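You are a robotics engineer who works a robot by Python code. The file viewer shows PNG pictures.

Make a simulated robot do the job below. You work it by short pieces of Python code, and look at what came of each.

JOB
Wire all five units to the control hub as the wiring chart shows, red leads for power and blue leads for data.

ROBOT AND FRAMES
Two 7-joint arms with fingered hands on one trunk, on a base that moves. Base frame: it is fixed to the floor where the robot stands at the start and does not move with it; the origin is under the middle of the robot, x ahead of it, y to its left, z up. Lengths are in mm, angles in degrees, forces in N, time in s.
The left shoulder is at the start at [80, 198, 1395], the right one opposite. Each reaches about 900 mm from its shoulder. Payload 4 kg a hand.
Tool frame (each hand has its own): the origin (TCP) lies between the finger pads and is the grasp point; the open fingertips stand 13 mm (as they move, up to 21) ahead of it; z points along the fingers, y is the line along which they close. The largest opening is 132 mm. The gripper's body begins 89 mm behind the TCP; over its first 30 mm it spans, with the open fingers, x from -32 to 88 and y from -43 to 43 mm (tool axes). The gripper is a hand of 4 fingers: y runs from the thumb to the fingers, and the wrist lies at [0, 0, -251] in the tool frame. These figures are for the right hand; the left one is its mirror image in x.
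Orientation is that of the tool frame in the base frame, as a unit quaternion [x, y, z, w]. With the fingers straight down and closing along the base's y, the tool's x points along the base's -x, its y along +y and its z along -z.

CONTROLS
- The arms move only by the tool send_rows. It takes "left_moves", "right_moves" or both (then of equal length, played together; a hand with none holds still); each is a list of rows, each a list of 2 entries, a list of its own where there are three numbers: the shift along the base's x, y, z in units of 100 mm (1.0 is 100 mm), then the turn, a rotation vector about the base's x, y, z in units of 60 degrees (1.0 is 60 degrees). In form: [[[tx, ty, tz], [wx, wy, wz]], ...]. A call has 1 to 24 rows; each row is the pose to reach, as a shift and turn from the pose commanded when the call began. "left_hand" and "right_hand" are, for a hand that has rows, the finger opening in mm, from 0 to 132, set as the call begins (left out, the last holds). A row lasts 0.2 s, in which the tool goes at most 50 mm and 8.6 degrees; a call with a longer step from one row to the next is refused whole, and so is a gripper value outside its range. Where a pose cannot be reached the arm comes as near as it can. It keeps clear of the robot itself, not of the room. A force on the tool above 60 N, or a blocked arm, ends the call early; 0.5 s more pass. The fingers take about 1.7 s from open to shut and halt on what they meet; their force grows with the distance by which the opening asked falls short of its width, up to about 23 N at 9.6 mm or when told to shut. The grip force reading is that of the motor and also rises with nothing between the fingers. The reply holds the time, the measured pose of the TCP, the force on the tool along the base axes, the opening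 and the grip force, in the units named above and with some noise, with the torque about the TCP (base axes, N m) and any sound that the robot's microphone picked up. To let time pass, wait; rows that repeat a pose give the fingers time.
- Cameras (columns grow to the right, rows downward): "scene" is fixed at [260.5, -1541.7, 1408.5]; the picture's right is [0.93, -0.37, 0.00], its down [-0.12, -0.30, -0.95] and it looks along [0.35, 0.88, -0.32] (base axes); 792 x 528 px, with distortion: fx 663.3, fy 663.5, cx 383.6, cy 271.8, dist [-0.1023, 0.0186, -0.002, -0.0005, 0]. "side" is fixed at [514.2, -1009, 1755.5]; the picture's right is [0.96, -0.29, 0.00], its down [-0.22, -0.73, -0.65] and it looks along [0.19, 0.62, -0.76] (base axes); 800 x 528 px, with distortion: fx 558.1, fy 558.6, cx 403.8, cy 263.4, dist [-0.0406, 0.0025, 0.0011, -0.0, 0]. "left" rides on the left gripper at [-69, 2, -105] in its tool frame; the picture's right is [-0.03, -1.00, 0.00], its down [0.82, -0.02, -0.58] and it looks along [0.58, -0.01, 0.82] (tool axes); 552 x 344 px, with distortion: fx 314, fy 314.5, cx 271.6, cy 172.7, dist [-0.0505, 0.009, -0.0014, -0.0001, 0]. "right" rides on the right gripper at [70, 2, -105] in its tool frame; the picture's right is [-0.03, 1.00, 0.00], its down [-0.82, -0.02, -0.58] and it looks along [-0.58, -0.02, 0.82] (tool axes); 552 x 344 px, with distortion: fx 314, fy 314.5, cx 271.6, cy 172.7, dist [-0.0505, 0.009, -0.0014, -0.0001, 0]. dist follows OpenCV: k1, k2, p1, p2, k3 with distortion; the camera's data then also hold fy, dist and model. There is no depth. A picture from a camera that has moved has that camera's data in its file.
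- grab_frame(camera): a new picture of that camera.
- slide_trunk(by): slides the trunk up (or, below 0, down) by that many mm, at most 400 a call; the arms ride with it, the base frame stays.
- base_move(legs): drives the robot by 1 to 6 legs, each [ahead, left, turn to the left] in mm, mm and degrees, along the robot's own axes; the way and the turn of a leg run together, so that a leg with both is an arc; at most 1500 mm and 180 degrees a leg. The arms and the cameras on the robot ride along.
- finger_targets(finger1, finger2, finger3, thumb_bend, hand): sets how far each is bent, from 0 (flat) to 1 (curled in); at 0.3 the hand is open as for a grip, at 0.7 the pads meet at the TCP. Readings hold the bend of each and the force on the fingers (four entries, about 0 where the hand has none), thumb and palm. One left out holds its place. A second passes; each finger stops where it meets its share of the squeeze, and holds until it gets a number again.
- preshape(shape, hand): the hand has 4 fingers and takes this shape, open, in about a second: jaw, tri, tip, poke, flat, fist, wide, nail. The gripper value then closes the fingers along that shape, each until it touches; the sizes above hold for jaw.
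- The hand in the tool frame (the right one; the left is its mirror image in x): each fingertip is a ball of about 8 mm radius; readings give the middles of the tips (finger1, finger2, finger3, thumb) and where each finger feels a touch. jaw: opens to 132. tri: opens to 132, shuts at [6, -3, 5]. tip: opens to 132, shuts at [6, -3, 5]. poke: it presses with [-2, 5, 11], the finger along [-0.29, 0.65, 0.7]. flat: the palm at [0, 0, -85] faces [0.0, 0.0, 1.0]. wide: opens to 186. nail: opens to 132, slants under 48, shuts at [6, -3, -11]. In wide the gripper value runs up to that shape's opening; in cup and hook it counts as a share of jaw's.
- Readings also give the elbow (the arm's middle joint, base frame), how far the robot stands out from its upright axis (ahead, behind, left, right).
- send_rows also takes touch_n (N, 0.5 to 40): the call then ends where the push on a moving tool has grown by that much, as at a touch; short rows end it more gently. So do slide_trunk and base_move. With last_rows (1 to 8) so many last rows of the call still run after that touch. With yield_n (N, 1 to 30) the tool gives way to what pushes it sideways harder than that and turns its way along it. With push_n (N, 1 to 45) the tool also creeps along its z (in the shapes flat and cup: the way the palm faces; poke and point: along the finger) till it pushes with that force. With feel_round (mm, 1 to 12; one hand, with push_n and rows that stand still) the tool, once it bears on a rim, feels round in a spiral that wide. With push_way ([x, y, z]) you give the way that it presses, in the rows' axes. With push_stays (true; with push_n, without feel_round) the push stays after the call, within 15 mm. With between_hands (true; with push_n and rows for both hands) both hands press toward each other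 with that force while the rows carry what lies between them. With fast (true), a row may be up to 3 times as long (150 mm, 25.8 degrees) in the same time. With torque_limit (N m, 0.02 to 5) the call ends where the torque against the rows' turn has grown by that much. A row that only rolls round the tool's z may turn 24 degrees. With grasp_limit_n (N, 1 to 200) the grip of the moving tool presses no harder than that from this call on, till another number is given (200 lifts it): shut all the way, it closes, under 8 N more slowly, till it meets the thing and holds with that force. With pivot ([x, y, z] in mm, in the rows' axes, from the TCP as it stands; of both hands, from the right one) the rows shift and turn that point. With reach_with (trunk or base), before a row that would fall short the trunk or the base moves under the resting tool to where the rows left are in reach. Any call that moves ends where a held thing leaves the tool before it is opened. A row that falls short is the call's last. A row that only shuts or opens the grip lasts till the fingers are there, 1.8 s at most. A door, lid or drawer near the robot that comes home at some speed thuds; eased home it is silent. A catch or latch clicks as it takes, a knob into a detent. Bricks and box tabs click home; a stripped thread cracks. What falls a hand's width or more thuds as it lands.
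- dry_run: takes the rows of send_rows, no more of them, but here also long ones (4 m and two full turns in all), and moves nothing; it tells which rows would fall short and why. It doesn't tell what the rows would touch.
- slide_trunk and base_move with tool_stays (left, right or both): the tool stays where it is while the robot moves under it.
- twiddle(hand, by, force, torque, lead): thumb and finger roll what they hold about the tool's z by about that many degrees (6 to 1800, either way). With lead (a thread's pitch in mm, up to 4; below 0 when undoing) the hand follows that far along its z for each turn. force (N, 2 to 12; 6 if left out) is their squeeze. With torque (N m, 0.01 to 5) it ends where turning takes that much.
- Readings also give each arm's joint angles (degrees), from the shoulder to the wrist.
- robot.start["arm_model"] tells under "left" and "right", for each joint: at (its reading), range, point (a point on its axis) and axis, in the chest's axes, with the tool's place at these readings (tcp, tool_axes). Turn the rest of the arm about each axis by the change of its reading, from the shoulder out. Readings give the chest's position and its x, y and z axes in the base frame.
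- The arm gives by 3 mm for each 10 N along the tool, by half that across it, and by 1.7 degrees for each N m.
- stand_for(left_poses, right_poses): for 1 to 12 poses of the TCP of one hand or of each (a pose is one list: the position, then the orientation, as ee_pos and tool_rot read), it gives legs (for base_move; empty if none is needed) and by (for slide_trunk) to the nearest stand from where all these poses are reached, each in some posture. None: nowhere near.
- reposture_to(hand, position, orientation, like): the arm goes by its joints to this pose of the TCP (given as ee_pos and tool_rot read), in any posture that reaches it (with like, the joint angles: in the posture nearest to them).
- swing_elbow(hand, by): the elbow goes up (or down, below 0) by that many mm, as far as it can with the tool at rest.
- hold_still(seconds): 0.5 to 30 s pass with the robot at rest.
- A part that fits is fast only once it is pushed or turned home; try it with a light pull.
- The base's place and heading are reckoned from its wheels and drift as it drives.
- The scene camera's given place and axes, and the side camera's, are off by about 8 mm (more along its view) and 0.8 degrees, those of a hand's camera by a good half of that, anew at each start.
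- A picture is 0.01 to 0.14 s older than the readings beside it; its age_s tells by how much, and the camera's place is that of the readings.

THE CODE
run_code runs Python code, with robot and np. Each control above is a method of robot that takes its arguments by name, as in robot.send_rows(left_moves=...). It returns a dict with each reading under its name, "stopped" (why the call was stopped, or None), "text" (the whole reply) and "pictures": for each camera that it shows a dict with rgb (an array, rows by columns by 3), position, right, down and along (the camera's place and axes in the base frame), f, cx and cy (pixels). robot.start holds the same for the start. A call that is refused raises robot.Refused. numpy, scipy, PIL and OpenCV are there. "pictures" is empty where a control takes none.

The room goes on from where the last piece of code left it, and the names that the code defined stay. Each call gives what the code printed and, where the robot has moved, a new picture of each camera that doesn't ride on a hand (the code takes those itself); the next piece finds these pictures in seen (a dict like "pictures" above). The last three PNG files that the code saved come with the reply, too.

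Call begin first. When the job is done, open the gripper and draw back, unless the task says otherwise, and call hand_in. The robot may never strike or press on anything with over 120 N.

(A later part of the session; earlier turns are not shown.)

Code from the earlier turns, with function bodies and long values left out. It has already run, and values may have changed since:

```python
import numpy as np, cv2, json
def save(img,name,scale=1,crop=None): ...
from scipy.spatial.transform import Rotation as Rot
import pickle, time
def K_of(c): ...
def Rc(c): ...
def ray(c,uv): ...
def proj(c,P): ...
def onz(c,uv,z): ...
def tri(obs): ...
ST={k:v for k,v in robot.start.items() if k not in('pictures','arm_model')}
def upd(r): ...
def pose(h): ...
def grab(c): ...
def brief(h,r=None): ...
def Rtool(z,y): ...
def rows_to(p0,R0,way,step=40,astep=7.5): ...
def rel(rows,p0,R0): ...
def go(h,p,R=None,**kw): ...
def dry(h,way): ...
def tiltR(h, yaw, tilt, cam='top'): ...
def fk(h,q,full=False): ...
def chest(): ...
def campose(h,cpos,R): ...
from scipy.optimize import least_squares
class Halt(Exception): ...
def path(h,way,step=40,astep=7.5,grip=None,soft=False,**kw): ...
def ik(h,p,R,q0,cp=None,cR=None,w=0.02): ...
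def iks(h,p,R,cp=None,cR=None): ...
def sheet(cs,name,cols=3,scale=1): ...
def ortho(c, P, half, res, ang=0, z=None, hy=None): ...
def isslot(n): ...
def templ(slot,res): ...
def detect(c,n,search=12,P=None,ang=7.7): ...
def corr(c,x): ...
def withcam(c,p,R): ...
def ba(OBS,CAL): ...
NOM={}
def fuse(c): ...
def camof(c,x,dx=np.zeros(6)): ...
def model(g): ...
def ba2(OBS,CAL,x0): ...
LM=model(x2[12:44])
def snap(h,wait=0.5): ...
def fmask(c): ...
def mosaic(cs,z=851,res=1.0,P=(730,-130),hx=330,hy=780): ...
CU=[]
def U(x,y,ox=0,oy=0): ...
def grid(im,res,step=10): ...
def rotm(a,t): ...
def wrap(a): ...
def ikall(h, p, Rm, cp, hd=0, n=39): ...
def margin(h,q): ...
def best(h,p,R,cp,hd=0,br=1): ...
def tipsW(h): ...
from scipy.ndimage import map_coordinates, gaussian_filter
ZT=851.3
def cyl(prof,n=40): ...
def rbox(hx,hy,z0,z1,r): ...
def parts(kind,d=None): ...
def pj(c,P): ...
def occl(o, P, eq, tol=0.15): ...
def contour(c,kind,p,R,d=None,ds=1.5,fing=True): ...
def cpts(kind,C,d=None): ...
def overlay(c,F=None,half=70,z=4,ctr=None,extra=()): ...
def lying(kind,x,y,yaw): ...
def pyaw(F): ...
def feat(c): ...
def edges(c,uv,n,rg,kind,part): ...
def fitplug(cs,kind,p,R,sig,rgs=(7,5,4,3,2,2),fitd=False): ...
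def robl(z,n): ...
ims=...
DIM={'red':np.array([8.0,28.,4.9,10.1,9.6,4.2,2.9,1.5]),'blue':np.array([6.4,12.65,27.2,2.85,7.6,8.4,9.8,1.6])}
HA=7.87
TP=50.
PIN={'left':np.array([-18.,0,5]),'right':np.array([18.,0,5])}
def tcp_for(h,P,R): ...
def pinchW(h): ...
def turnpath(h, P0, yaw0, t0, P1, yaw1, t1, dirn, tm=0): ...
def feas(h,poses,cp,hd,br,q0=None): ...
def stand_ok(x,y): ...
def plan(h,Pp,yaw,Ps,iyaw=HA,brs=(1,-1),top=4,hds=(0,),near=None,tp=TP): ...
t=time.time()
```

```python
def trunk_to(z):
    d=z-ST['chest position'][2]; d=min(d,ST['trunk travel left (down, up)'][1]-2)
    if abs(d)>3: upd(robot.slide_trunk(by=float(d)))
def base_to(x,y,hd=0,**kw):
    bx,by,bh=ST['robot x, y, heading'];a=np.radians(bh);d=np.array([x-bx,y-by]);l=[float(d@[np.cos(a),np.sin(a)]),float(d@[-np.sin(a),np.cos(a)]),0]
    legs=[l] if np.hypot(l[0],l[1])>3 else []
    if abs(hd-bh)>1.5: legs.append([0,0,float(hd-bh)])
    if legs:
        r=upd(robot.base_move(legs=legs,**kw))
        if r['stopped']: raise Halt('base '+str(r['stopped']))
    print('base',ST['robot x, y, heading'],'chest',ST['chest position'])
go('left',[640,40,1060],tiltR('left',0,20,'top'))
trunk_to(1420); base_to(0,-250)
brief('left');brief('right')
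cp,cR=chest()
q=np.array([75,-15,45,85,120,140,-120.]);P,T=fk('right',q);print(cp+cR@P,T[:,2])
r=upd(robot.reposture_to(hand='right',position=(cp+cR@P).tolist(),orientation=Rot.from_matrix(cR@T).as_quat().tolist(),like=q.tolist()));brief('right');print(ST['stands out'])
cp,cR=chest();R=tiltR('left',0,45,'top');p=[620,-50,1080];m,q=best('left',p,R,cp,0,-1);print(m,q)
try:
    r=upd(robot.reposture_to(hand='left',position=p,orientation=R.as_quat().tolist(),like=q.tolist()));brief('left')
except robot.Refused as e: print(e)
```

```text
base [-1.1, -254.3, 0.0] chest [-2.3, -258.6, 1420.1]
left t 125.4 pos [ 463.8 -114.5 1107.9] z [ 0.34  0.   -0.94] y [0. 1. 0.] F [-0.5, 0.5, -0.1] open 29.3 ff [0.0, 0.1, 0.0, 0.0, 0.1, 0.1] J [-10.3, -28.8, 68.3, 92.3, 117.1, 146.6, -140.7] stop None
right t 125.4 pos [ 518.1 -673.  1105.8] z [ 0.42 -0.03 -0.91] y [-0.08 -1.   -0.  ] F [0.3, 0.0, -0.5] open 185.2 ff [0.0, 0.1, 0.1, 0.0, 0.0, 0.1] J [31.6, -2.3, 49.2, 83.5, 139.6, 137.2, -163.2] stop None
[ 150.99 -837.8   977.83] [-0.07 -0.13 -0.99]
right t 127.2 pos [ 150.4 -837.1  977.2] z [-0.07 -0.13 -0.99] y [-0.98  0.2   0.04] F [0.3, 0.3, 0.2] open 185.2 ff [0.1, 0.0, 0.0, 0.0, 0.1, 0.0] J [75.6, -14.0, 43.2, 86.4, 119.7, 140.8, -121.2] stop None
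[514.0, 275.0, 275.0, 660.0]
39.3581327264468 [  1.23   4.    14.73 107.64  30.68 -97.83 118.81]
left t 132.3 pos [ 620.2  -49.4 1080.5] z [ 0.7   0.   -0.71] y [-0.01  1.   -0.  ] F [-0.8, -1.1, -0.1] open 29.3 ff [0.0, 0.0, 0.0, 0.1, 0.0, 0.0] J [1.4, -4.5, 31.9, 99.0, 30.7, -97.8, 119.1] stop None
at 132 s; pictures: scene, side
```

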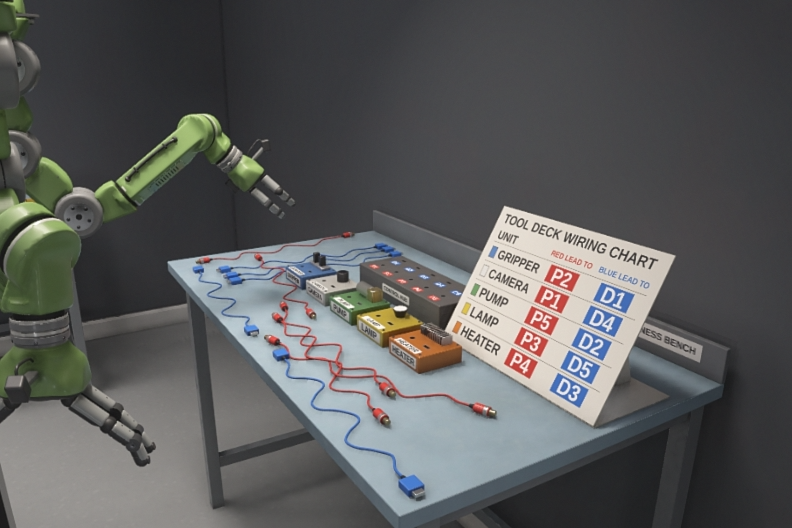

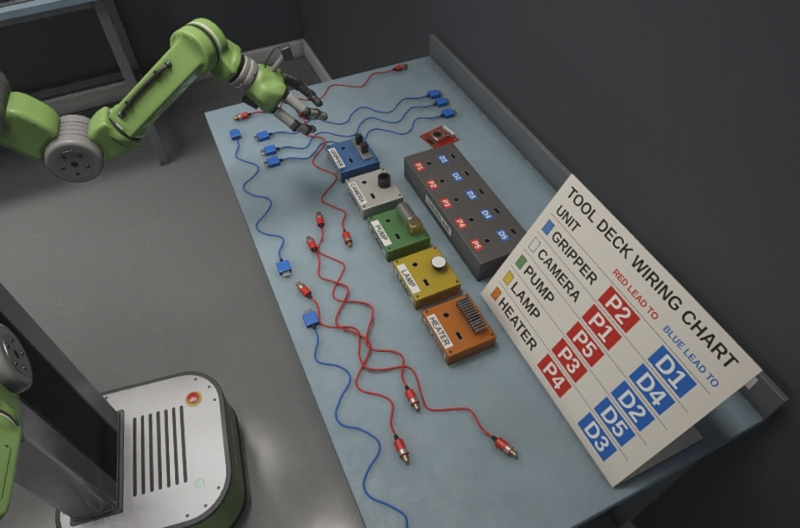

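```python
upd(robot.preshape(shape='jaw',hand='right'))
def fing(h,n=1,**kw):
    for i in range(n): r=upd(robot.finger_targets(hand=h,**kw))
    return r
def fold(h,b=0.56):
    fing(h,1,finger1=b,thumb_bend=b,finger3=0.5,finger2=1.0); upd(robot.hold_still(seconds=2.0))
    fing(h,1,finger3=0.85); upd(robot.hold_still(seconds=1.5)); print(ST[h+'_bend'],ST[h+'_fingertips'],ST[h+'_finger forces'])
def yt(h):
    # yaw and tilt of the tool, 'low' convention
    M=pose(h)[1].as_matrix();s=-1 if h=='left' else 1;l=s*M[:,1];yaw=np.degrees(np.arctan2(-l[0],l[1]));f=np.array([np.cos(np.radians(yaw)),np.sin(np.radians(yaw)),0])
    return yaw,np.degrees(np.arctan2(M[:,2]@f,-M[2,2]))
def feas_from(h,ps):
    q0=np.array(ST[h+'_joint angles']);cp,_=chest();hd=ST['robot x, y, heading'][2];prev=(q0[None],np.array([99.]))
    for p,R in ps:
        q,ez=ikall(h,p,R.as_matrix(),cp,hd);q=q[(ez>950)&(q[:,5]*q0[5]>0)]
        if not len(q): return -1
        ok=np.abs(q[:,None]-prev[0][None]).max(2)<45; m=np.minimum(margin(h,q),np.where(ok,prev[1][None],-1).max(1))
        if m.max()<0: return -1
        prev=(q,m)
    return prev[1].max()
def turn_to(h,P,yaw,t,run=True,dirs=(1,-1),**kw):
    y0,t0=yt(h);P0=pinchW(h);o=[]
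    for dirn in dirs:
        dy=(yaw-y0)%360-(360 if dirn<0 else 0)
        if abs(dy)>330: continue
        for tm in((0,-25,25) if abs(dy)>60 else (0,)):
            ps=turnpath(h,P0,y0,t0,P,yaw,t,dirn,tm);m=feas_from(h,ps[1:]);o.append((min(m,20)-abs(dy)/60-abs(tm)/25 if m>0 else -99,m,dy,tm,ps))
    o.sort(key=lambda a:-a[0]);print('turn',[(round(a[1]),round(a[2]),a[3]) for a in o[:3]])
    if o[0][1]<=0: raise Halt('no wrist path')
    if run: return path(h,o[0][4][1:],**kw)
    return o[0][4]
def viewP(h,T,yaw,t,dist=190,ang=14):
    R=tiltR(h,yaw,t,'low');s=1 if h=='left' else -1;d=np.array([s*np.sin(np.radians(ang)),0,np.cos(np.radians(ang))])
    return np.array(T,float)-R.apply(NOM[h][0]+d*dist)+R.apply(PIN[h])
fold('left')
base_to(50,-430)
T=np.array([495,-232,858.]);P=viewP('left',T,-84,10,200);print(P)
turn_to('left',P,-84,10);brief('left')
c=snap('left');save(c,'l.png',2)
```

```text
[0.56, 0.99, 0.82, 0.57] [[-18.0, 31.2, 5.1], [18.1, -19.9, -43.9], [17.9, 9.0, -13.4], [-18.1, -22.2, -0.7]] [0.1, 0.0, 0.0, 0.0, 0.0, 0.1]
base [43.1, -428.6, -0.0] chest [50.5, -430.9, 1406.1]
[ 495.42 -220.15  941.68]
turn [(17, -264, 0), (14, -264, 25), (-1, 96, 0)]
left t 155.2 pos [ 497.5 -233.   951.1] z [ 0.02 -0.17 -0.99] y [-0.99 -0.1   0.  ] F [-0.2, -0.4, -1.0] open 37.6 ff [0.1, 0.1, 0.0, 0.0, 0.0, 0.0] J [6.5, -4.2, 22.0, 96.5, 73.4, -150.9, -113.6] stop None
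at 156 s; pictures: scene, side, l.png
```

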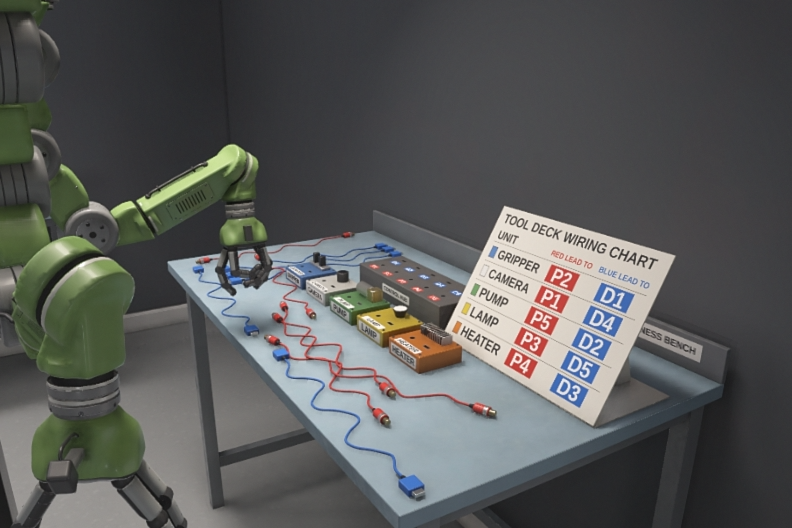

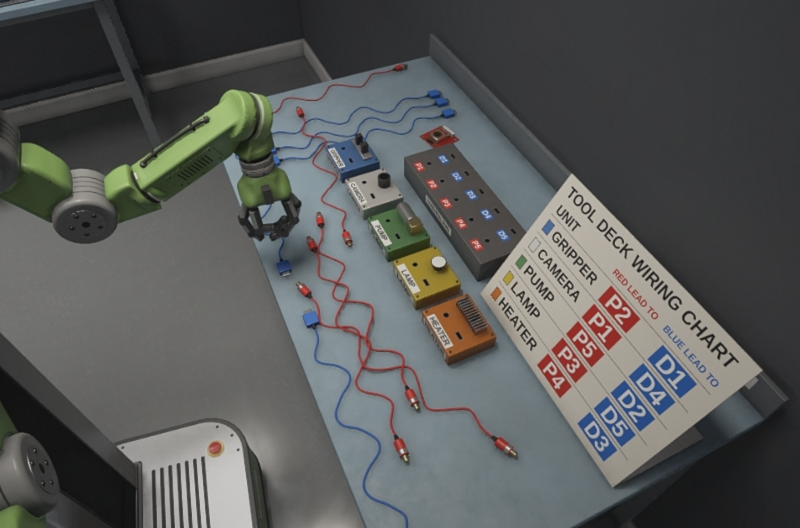

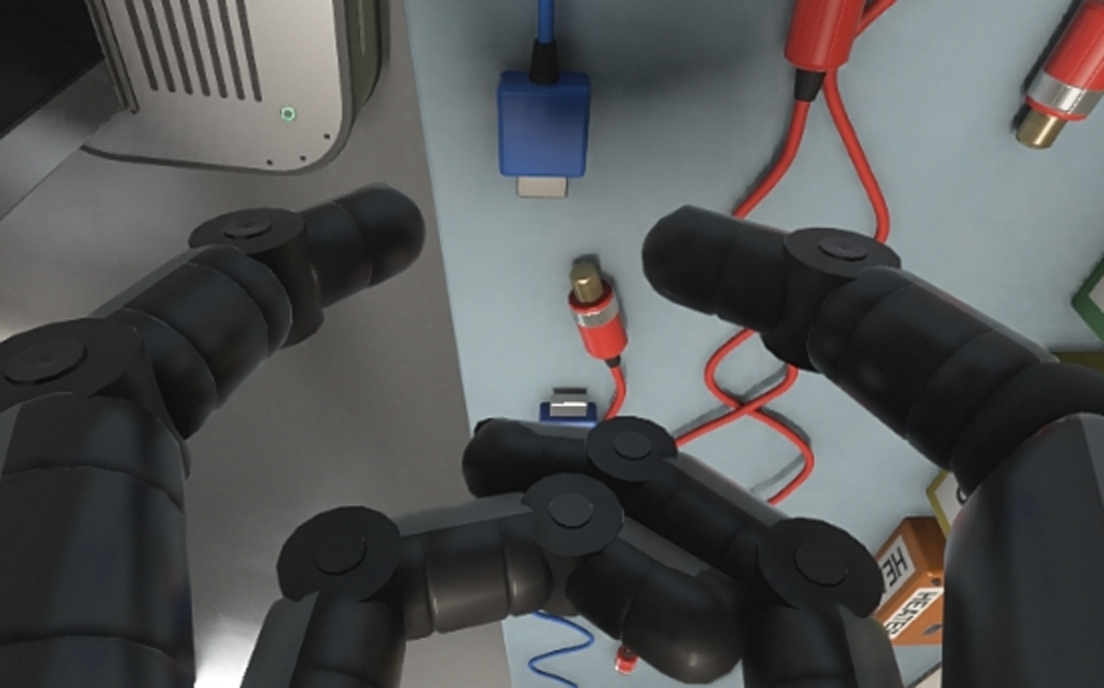

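```python
c0=c
for b in[0.45,0.5,0.53,0.56,0.59,0.62,0.65,0.68,0.7]:
    fing('left',1,finger1=b,thumb_bend=b); upd(robot.hold_still(seconds=1.0)); t=ST['left_fingertips']; print(b,ST['left_bend'],t[0],t[3],ST['left_finger forces'],ST['left_opening'])
fing('left',1,finger1=.55,thumb_bend=.55); upd(robot.hold_still(seconds=1.0)); t=ST['left_fingertips']; print(ST['left_bend'],t)
```

```text
0.45 [0.45, 0.99, 0.82, 0.41] [-18.4, 49.0, 6.6] [-17.2, -37.3, -0.4] [0.0, 0.0, 0.0, 0.0, 0.0, 0.0] 71.3
0.5 [0.5, 0.99, 0.82, 0.43] [-17.4, 41.1, 6.0] [-18.5, -30.8, 0.6] [0.0, 0.1, 0.0, 0.0, 0.0, 0.0] 57.0
0.53 [0.53, 0.99, 0.82, 0.43] [-18.2, 35.9, 6.3] [-18.1, -26.6, 0.0] [0.1, 0.0, 0.0, 0.0, 0.0, 0.0] 48.5
0.56 [0.55, 0.99, 0.82, 0.57] [-18.6, 32.5, 6.4] [-17.7, -21.3, -0.9] [0.0, 0.1, 0.0, 0.0, 0.1, 0.1] 39.3
0.59 [0.59, 0.99, 0.82, 0.6] [-18.1, 26.3, 5.8] [-17.6, -18.4, -1.6] [0.0, 0.1, 0.0, 0.0, 0.1, 0.0] 29.5
0.62 [0.62, 0.99, 0.82, 0.64] [-17.5, 20.8, 6.6] [-18.1, -13.5, -1.7] [0.1, 0.0, 0.0, 0.0, 0.1, 0.0] 19.6
0.65 [0.65, 0.99, 0.82, 0.66] [-18.4, 16.8, 6.0] [-18.7, -9.5, -0.6] [0.0, 0.0, 0.0, 0.0, 0.0, 0.0] 11.2
0.68 [0.68, 0.99, 0.82, 0.69] [-17.6, 11.4, 5.0] [-18.1, -3.7, -1.3] [0.1, 0.0, 0.0, 0.0, 0.0, 0.0] 1.6
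0.7 [0.68, 0.99, 0.82, 0.71] [-17.8, 10.7, 5.9] [-18.4, -2.3, -0.9] [0.0, 0.0, 0.1, 0.1, 0.0, 0.1] 0.1
[0.55, 0.99, 0.82, 0.44] [[-18.0, 31.5, 5.3], [18.1, -19.9, -43.9], [17.9, 9.0, -13.4], [-18.3, -23.8, -1.2]]
at 175 s; pictures: scene, side
```

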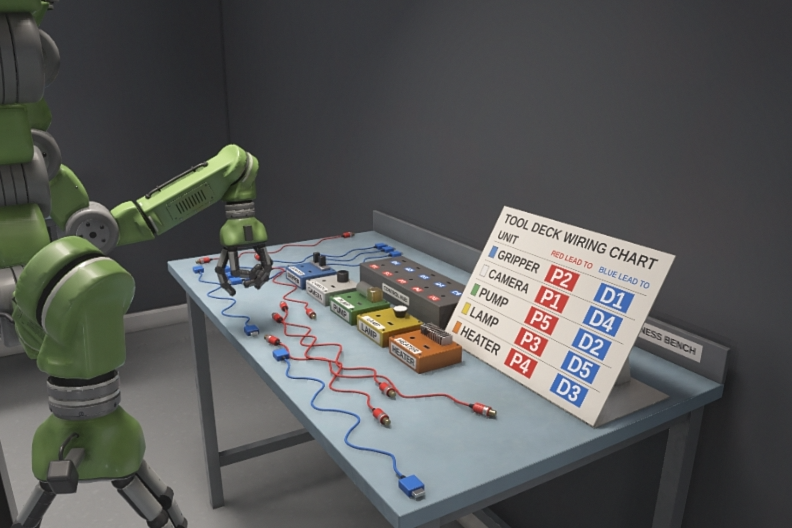

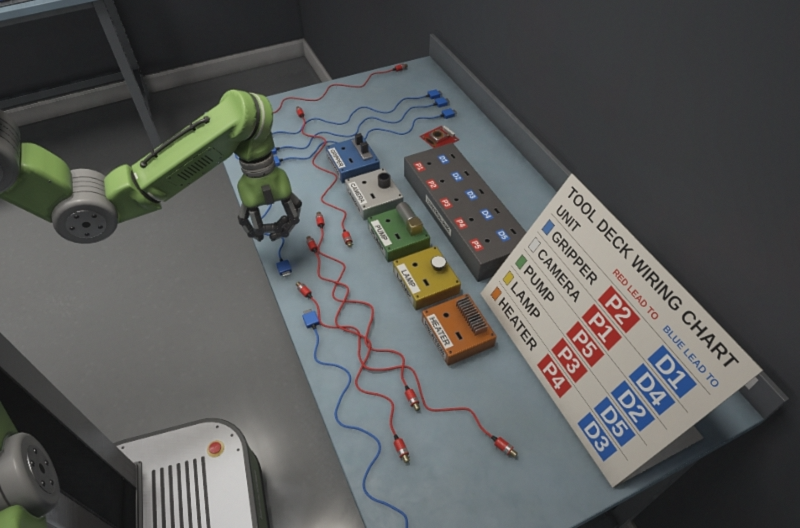

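```python
def grip(h,o,n=2,**kw): return upd(robot.send_rows(**{h+'_moves':[[[0,0,0],[0,0,0]]]*n,h+'_hand':o},**kw))
fing('left',2,finger3=0.5); fing('left',2,finger2=0.5)
upd(robot.preshape(shape='jaw',hand='left')); grip('left',25); upd(robot.hold_still(seconds=1.0)); print(ST['left_fingertips'])
fing('left',1,finger3=0.5,finger2=1.0); upd(robot.hold_still(seconds=2.0)); print(ST['left_fingertips'])
fing('left',1,finger3=0.85); upd(robot.hold_still(seconds=1.5)); print(ST['left_fingertips'],ST['left_bend'])
```

```text
[[-18.0, 20.0, 4.5], [17.4, 20.0, 5.5], [18.0, -19.8, 5.4], [-17.5, -20.4, 4.3]]
[[-18.0, 20.0, 4.5], [18.0, -21.9, -42.6], [17.9, -40.8, 6.3], [-17.5, -20.4, 4.3]]
[[-18.0, 20.0, 4.5], [18.1, -18.9, -44.1], [18.4, 9.1, -13.2], [-17.5, -20.4, 4.3]] [0.63, 0.99, 0.82, 0.37]
at 190 s; pictures: scene, side
```

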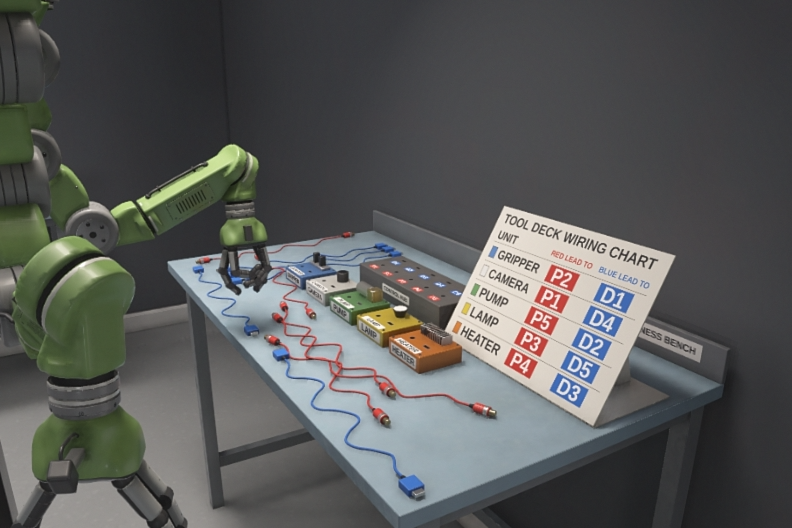

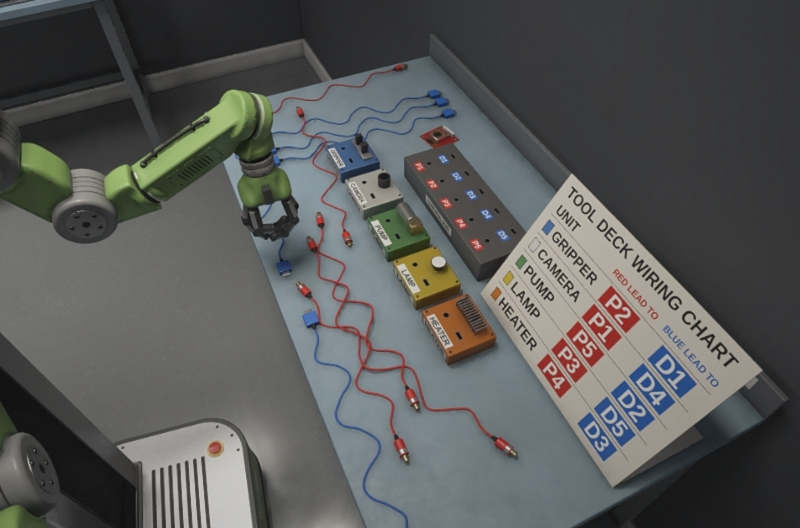

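```python
def unfold(h,o):
    fing(h,1,finger3=0.5); upd(robot.hold_still(seconds=1.0)); fing(h,1,finger2=0.6); upd(robot.hold_still(seconds=1.5))
    grip(h,o); upd(robot.hold_still(seconds=1.0))
def cmask(c,kind):
    f=c['rgb'].astype(np.float32);s=f.sum(2)+30
    return ((f[...,0]-f[...,1])/s>0.2) if kind=='red' else ((f[...,2]-f[...,0])/s>0.17)
def findlying(c,kind,xy,yaw,rad=25,dy=(-30,31,6)):
    # coarse search on colour, then edge fit
    m=gaussian_filter(cmask(c,kind).astype(np.float32),1.5);v=parts(kind)[0];hx=DIM[kind][0];bst=(-9,)
    w=8. if kind=='red' else 12.6
    pin=np.array([[0,y,z] for y in np.linspace(-w+2.5,w-2.5,5) for z in np.linspace(-25,-10 if kind=='red' else -2,6)])
    for yw in yaw+np.arange(*dy):
        p,R=lying(kind,*xy,yw);C=contour(c,kind,p,R,fing=False,ds=3);C=C[C[:,0]==0];uv0=pj(c,p+R.apply(cpts(kind,C)));out=uv0+C[:,4:]*3.5;ins=np.vstack([pj(c,p+R.apply(pin)),uv0-C[:,4:]*3])
        g=np.arange(-rad,rad+1,1.5);D=np.array([[a,b,0] for a in g for b in g]);sh=pj(c,p+D)-pj(c,p[None])
        sm=lambda q:map_coordinates(m,[(q[None]+sh[:,None])[...,1],(q[None]+sh[:,None])[...,0]],order=1).mean(1)
        s=sm(ins)-sm(out)-np.linalg.norm(D,axis=1)*.001;i=s.argmax()
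        if s[i]>bst[0]: bst=(s[i],p+D[i],R)
    F=fitplug([c],kind,bst[1],bst[2],[.5,4,4,8,1.5,.5]);F['score']=round(float(bst[0]),2)
    print('lying',F['p'],round(pyaw(F),1),'score',F['score'],F['rms'],F['good']);return F
unfold('left',42)
c=snap('left');F=findlying(c,'blue',(495,-232),-84);o1=overlay(c,F)
yaw=pyaw(F);G=F['p']+F['R'].apply([0,0,-18]);G[2]=ZT+8
turn_to('left',G+[0,0,45],yaw,TP);go('left',tcp_for('left',G+[0,0,14],tiltR('left',yaw,TP,'low')),tiltR('left',yaw,TP,'low'),step=15);brief('left')
c=snap('left');F2=fitplug([c],'blue',F['p'],F['R'],[1,2,1,2,1,.5]);print(F2['p'],pyaw(F2),F2['rms'],F2['good'])
save(np.hstack([o1,overlay(c,F2)]),'o.png');save(c,'l.png',1.5)
```

```text
lying [ 496.94 -252.56  857.95] -84.4 score 0.88 0.4 0.87
turn [(22, 0, 0)]
left t 200.8 pos [ 494.2 -243.2  888.9] z [ 0.07 -0.77 -0.64] y [-1.   -0.09  0.01] F [0.3, -0.5, -0.2] open 41.0 ff [0.1, 0.0, 0.1, 0.0, 0.0, 0.1] J [27.5, 5.4, 7.8, 74.6, 96.7, -133.4, -146.9] stop None
[ 496.38 -253.13  857.11] -83.24743569559749 0.49 0.8
at 201 s; pictures: scene, side, o.png, l.png
```

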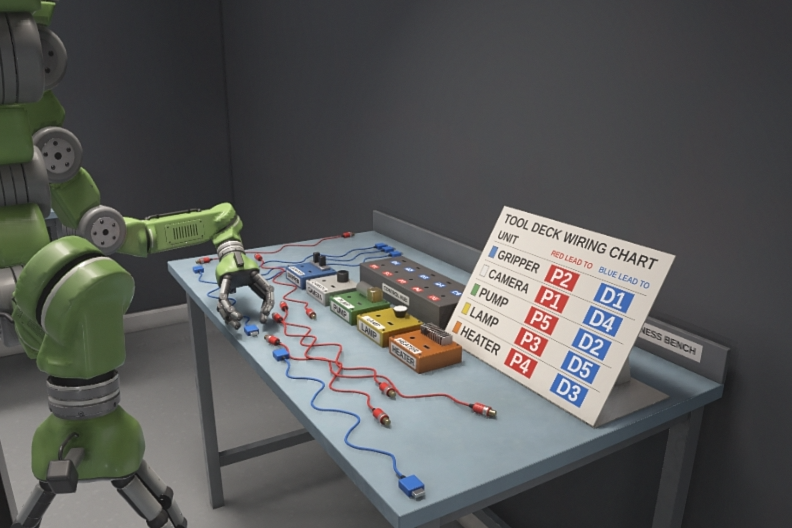

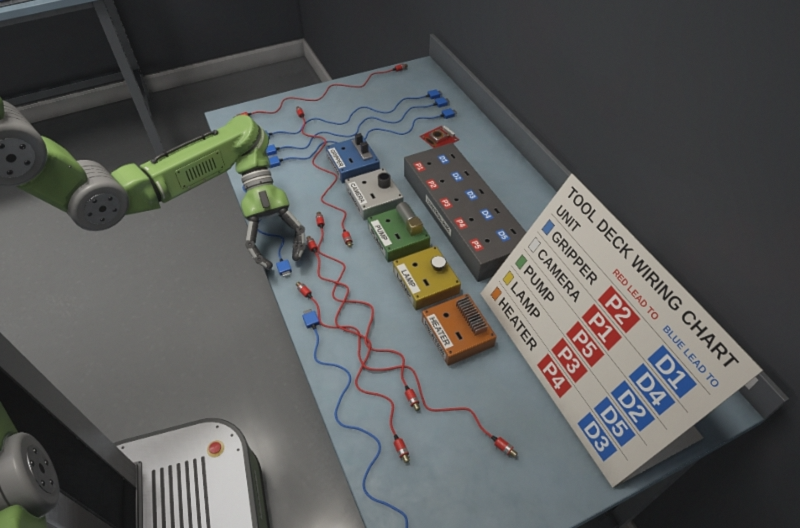

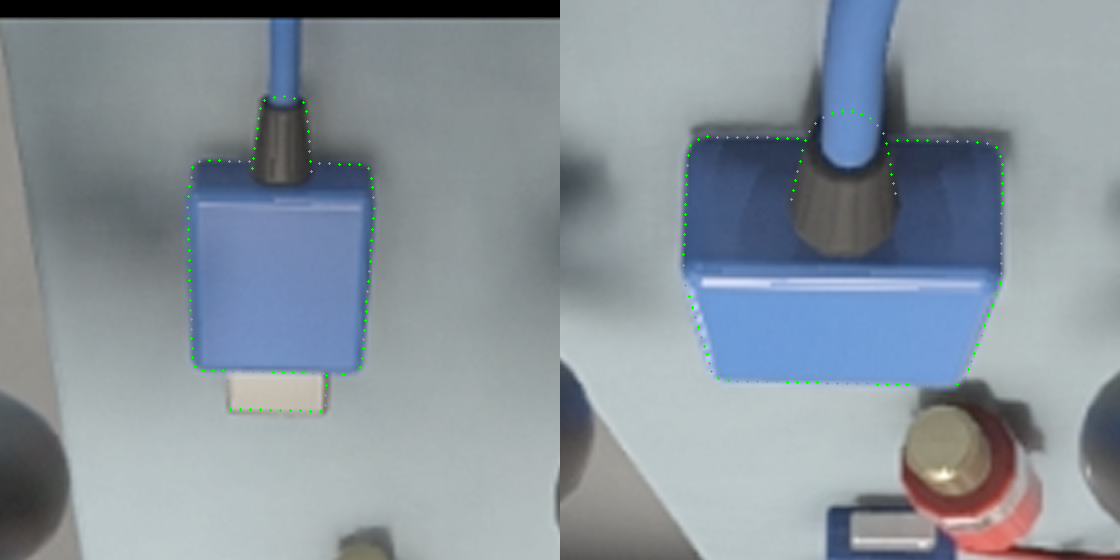

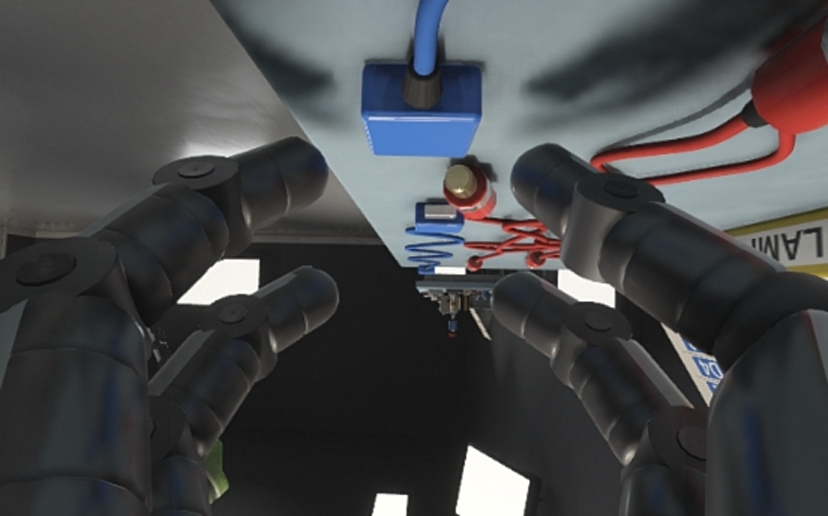

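```python
yaw=-83.8;G=0.5*(F['p']+F2['p'])+F['R'].apply([0,0,-18]);G[2]=ZT+8.4;R=tiltR('left',yaw,TP,'low')
r=go('left',tcp_for('left',G,R),R,step=3,touch_n=3,soft=True);print(r['stopped'],pinchW('left'),G,ST['left_finger forces'])
grip('left',0,3);upd(robot.hold_still(seconds=1.0));print(ST['left_opening'],ST['left_finger forces'],ST['left_fingertips'],ST.get('left_touch'),ST['left_mean force'],ST['left_gripper_force'])
a=snap('left')
go('left',pose('left')[0]+[0,0,30],step=8);b=snap('left');print(ST['left_opening'],ST['left_finger forces'],ST['left_fingertips'],ST['left_mean force'])
sheet([a,b],'l.png',2,1.4)
```

```text
None [ 495.53 -235.29  860.66] [ 494.9  -234.94  859.7 ] [0.0, 0.0, 0.1, 0.1, 0.0, 0.0]
14.4 [22.1, 0.0, 0.1, 0.1, 22.1, 0.0] [[-18.3, 17.1, 5.6], [18.9, 4.8, 3.7], [18.0, -5.5, 3.9], [-18.3, -18.0, 4.8]] [[-17.4, 13.1, 4.8], None, None, [-17.6, -12.0, 4.8]] [-0.17, 0.15, -0.07] 22.7
14.4 [22.0, 0.1, 0.0, 0.0, 22.3, 0.0] [[-18.3, 17.1, 5.6], [18.9, 4.8, 3.7], [18.0, -5.5, 3.9], [-18.3, -18.0, 4.8]] [-0.19, 0.0, -0.07]
at 208 s; pictures: scene, side, l.png
```

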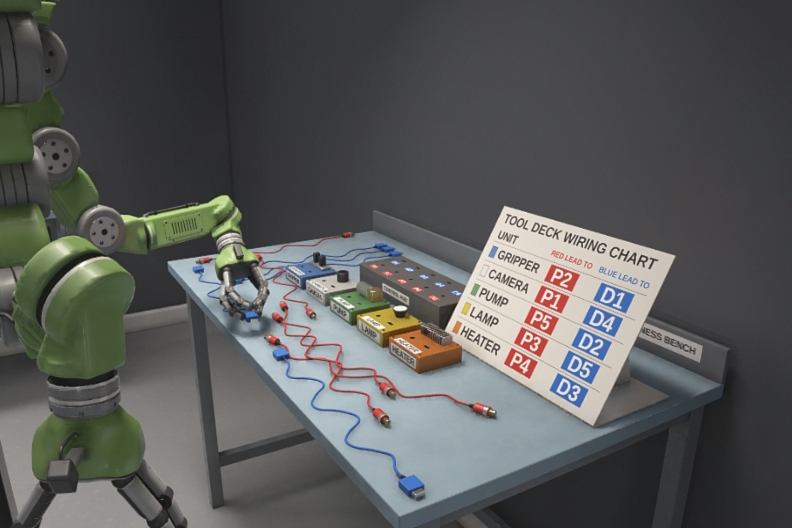

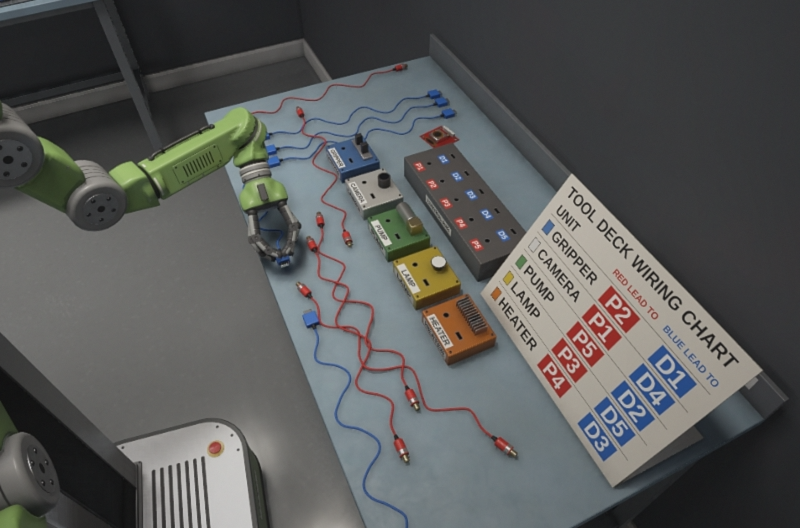

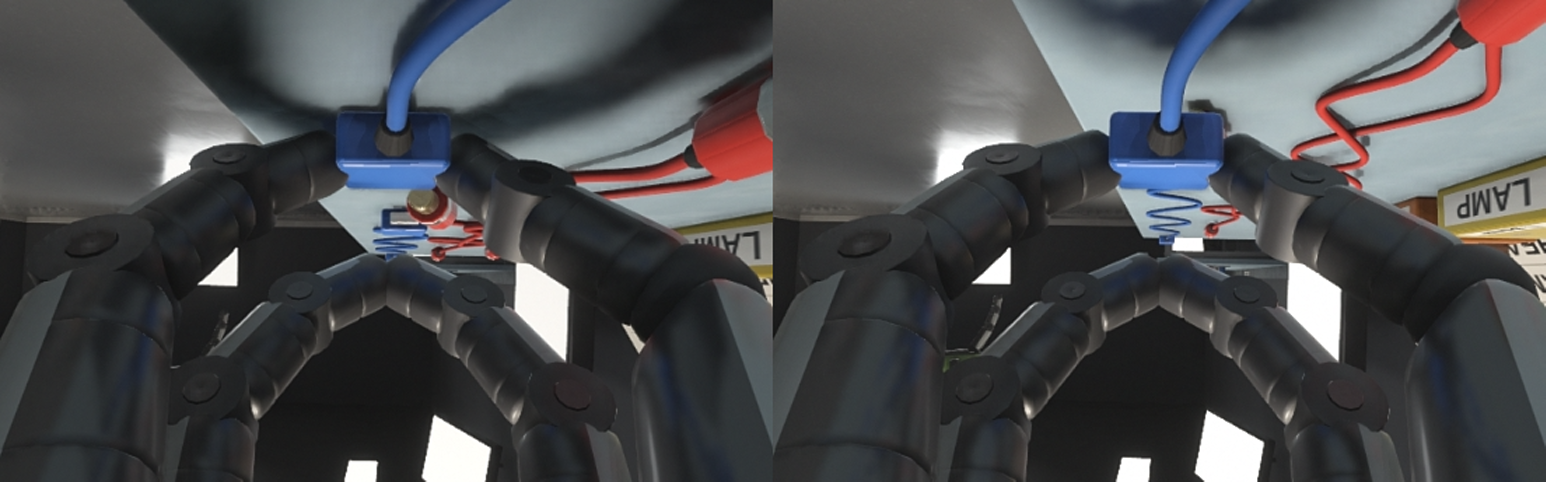

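```python
def inhand(c,kind,prior=None,s=18,tp=TP,sig=(1.5,1.5,2,4,6,3),rgs=(8,6,4,3,2,2)):
    h=c['hand']
    if prior is None:
        Rl=tiltR(h,0,tp,'low').inv()*lying(kind,0,0,0)[1];prior=(PIN[h]+Rl.apply([0,0,s])+tiltR(h,0,tp,'low').inv().apply([0,0,-2. if kind=='blue' else 0]),Rl)
    F=fitplug([c],kind,c['pt']+c['Rt'].apply(prior[0]),c['Rt']*prior[1],sig,rgs)
    F['pl']=c['Rt'].inv().apply(F['p']-c['pt']);F['Rl']=c['Rt'].inv()*F['R'];a=F['Rl'].as_matrix()[:,2]
    print('inhand pinch in plug',F['Rl'].inv().apply(PIN[h]-F['pl']),'ang',round(np.degrees(np.arctan2(abs(a[0]),a[2])),1),'side',round(np.degrees(a[1]),1),'roll',round(np.degrees(F['Rl'].as_matrix()[1,0]),1),F['rms'],F['good'],F['sd']);return F
H0=inhand(b,'blue')
def foldspare(h):
    fing(h,1,finger3=0.52);fing(h,1,finger2=1.0);upd(robot.hold_still(seconds=1.2));fing(h,1,finger3=0.9);upd(robot.hold_still(seconds=1.5));print(ST[h+'_fingertips'],ST[h+'_finger forces'])
foldspare('left')
c=snap('left');H1=inhand(c,'blue');save(np.hstack([overlay(b,H0),overlay(c,H1)]),'o.png');save(c,'l.png',1.4)
```

```text
inhand pinch in plug [ -3.    -0.58 -16.88] ang 39.4 side -0.1 roll 0.6 0.56 0.76 [0.08 0.07 0.25 0.3  0.18 0.2 ]
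[[-18.1, 17.2, 4.8], [18.0, -22.0, -40.4], [18.2, -0.5, -7.0], [-18.3, -18.0, 4.8]] [21.2, 0.0, 0.0, 0.1, 21.3, 0.0]
inhand pinch in plug [ -2.85  -0.9  -16.74] ang 38.9 side -0.6 roll 0.3 0.45 0.82 [0.08 0.07 0.26 0.31 0.18 0.2 ]
at 214 s; pictures: scene, side, o.png, l.png
```

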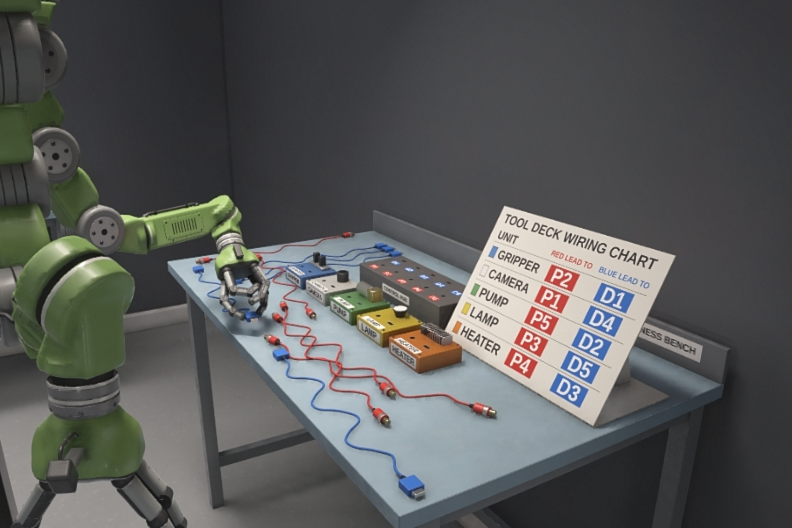

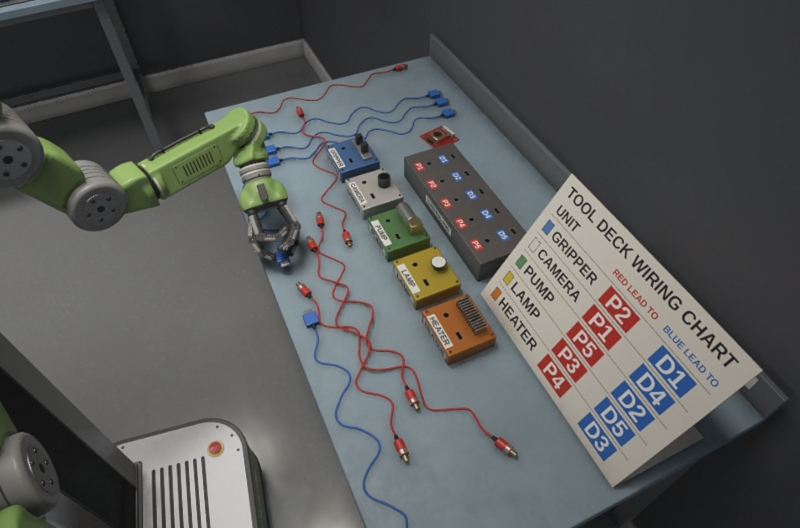

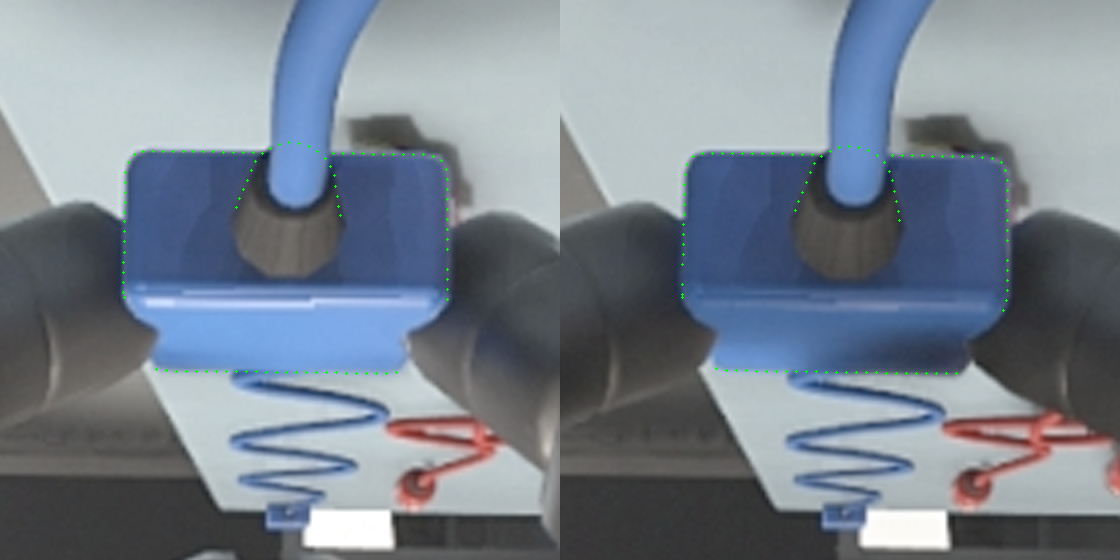

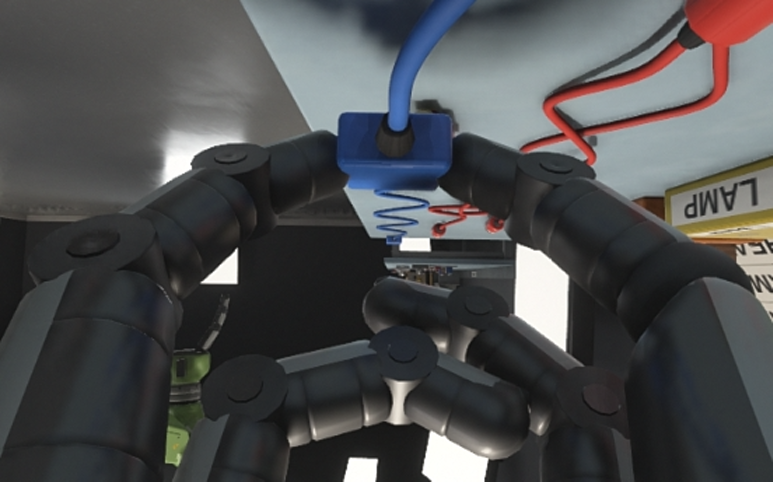

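```python
fing('left',2,finger3=0.88);print(ST['left_fingertips'])
go('left',pose('left')[0]+[10,-20,40],step=15)
turn_to('left',[560,-420,950],-84,10,step=20)
a=grab('side')
turn_to('left',[640,-400,970],HA+180,-40,step=20,astep=6);brief('left')
c=snap('left');H1=inhand(c,'blue',(H1['pl'],H1['Rl']),sig=(1,1,1,3,10,3));save(overlay(c,H1),'o.png');save(c,'l.png',1.4)
```

```text
[[-18.1, 17.2, 4.8], [17.7, -19.7, -44.3], [18.2, 8.9, -16.0], [-18.3, -18.0, 4.8]]
turn [(31, 0, 0)]
turn [(18, 272, 0), (18, 272, 25), (14, 272, -25)]
left t 235.1 pos [ 623.6 -403.4  960.1] z [ 0.64  0.08 -0.76] y [-0.13  0.99 -0.  ] F [-0.5, 0.8, 0.4] open 20.7 ff [21.6, 0.0, 0.0, 0.0, 21.7, 0.1] J [-29.8, -12.8, 43.4, 72.2, -0.5, -83.6, 153.2] stop None
inhand pinch in plug [ -2.66  -0.84 -15.82] ang 40.0 side -0.3 roll -0.6 0.34 0.89 [0.06 0.06 0.19 0.3  0.16 0.2 ]
at 236 s; pictures: scene, side, o.png, l.png
```

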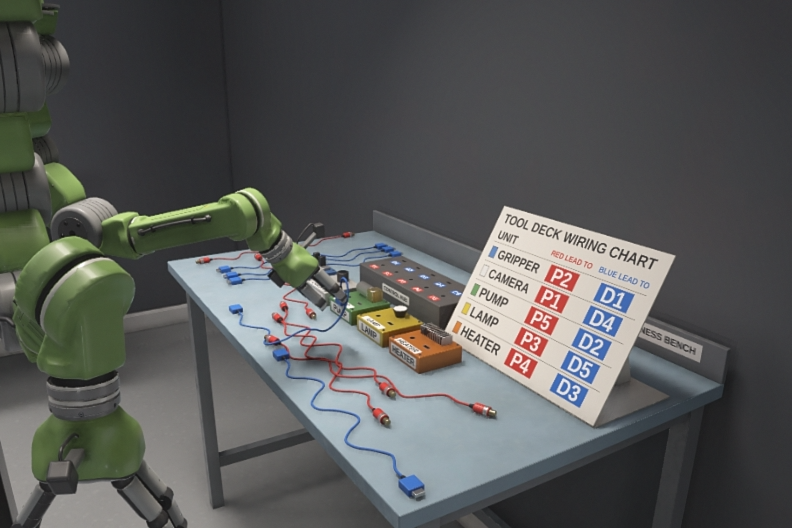

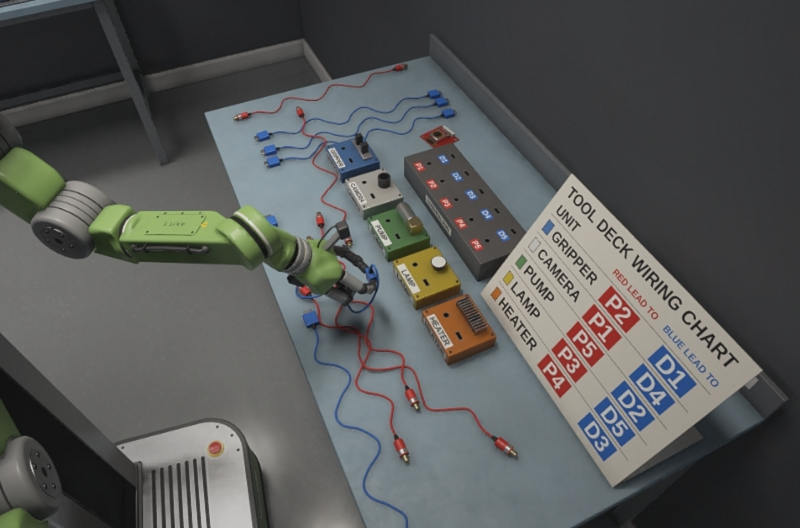

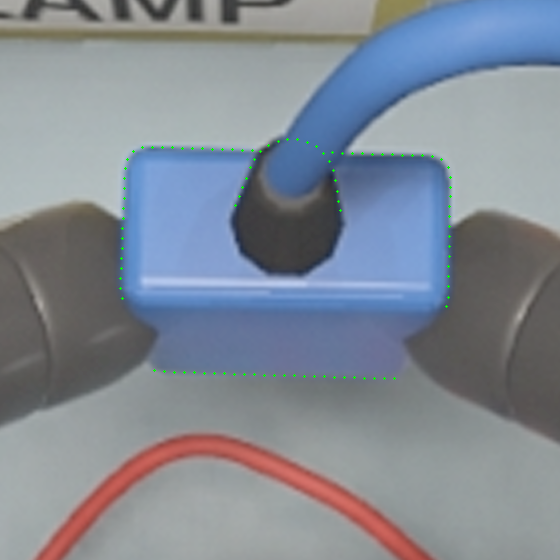

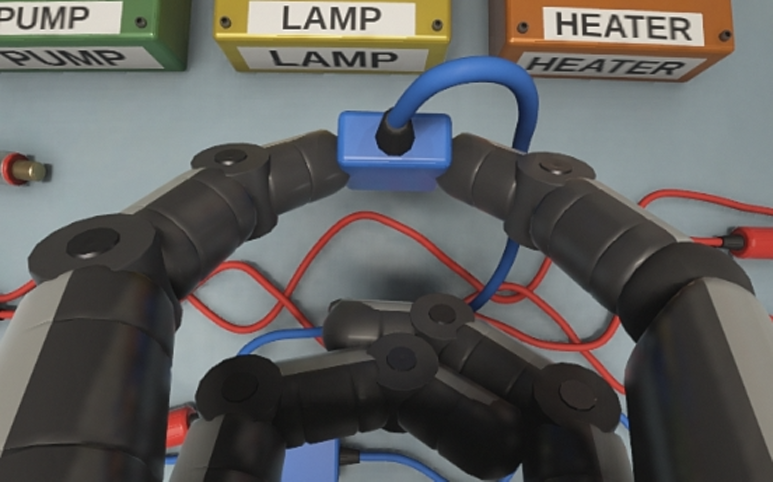

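```python
OFF=np.array([0.,-6.,0.]); DH=0.
def Rsock(dh=None):
    a=np.radians(HA+(DH if dh is None else dh));return Rtool([0,0,-1],[-np.sin(a),np.cos(a),0])
def toolfor(H,tip,Rp):
    # tool pose that puts the pin's tip at tip with plug orientation Rp
    l=DIM[H['kind']][3 if H['kind']=='red' else 5]
    Rt=Rp*H['Rl'].inv();return np.array(tip)-Rt.apply(H['pl']+H['Rl'].apply([0,0,l])),Rt
def tipnow(H,h='left',c=None):
    p,R=pose(h) if c is None else (c['pt'],c['Rt']);l=DIM[H['kind']][3 if H['kind']=='red' else 5];return p+R.apply(H['pl']+H['Rl'].apply([0,0,l]))
def upright(H,h,yaw):
    # plug orientation, pin down, for a tool heading yaw (camera on top)
    Rp=tiltR(h,yaw,40,'top')*H['Rl'];return Rtool([0,0,-1],np.sign(Rp.as_matrix()[:,1]@[-np.sin(np.radians(yaw)),np.cos(np.radians(yaw)),0])*np.array([-np.sin(np.radians(yaw)),np.cos(np.radians(yaw)),0]))
def locate(c,search=10,only=None):
    out={}
    for n in (only or LM):
        d=detect(c,n,search,LM[n]+OFF,HA+DH)
        if d and d[1]>0.8: out[n]=d[2]-LM[n]
    print('seen',{k:np.round(v[:2],2).tolist() for k,v in out.items()});return out
Rp=upright(H1,'left',HA)
go('left',*toolfor(H1,LM['Ld']+OFF+[-10,0,60],Rp),step=15)
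c=snap('left');H1=inhand(c,'blue',(H1['pl'],H1['Rl']),sig=(1,1,1,3,10,3));o=locate(c);save(c,'l.png',2)
```

```text
inhand pinch in plug [ -2.55  -0.78 -15.72] ang 40.4 side -0.1 roll -0.7 0.53 0.72 [0.07 0.07 0.2  0.34 0.2  0.22]
seen {'Ud': [-0.5, -5.31], 'Hd': [-1.17, -5.16]}
at 238 s; pictures: scene, side, l.png
```

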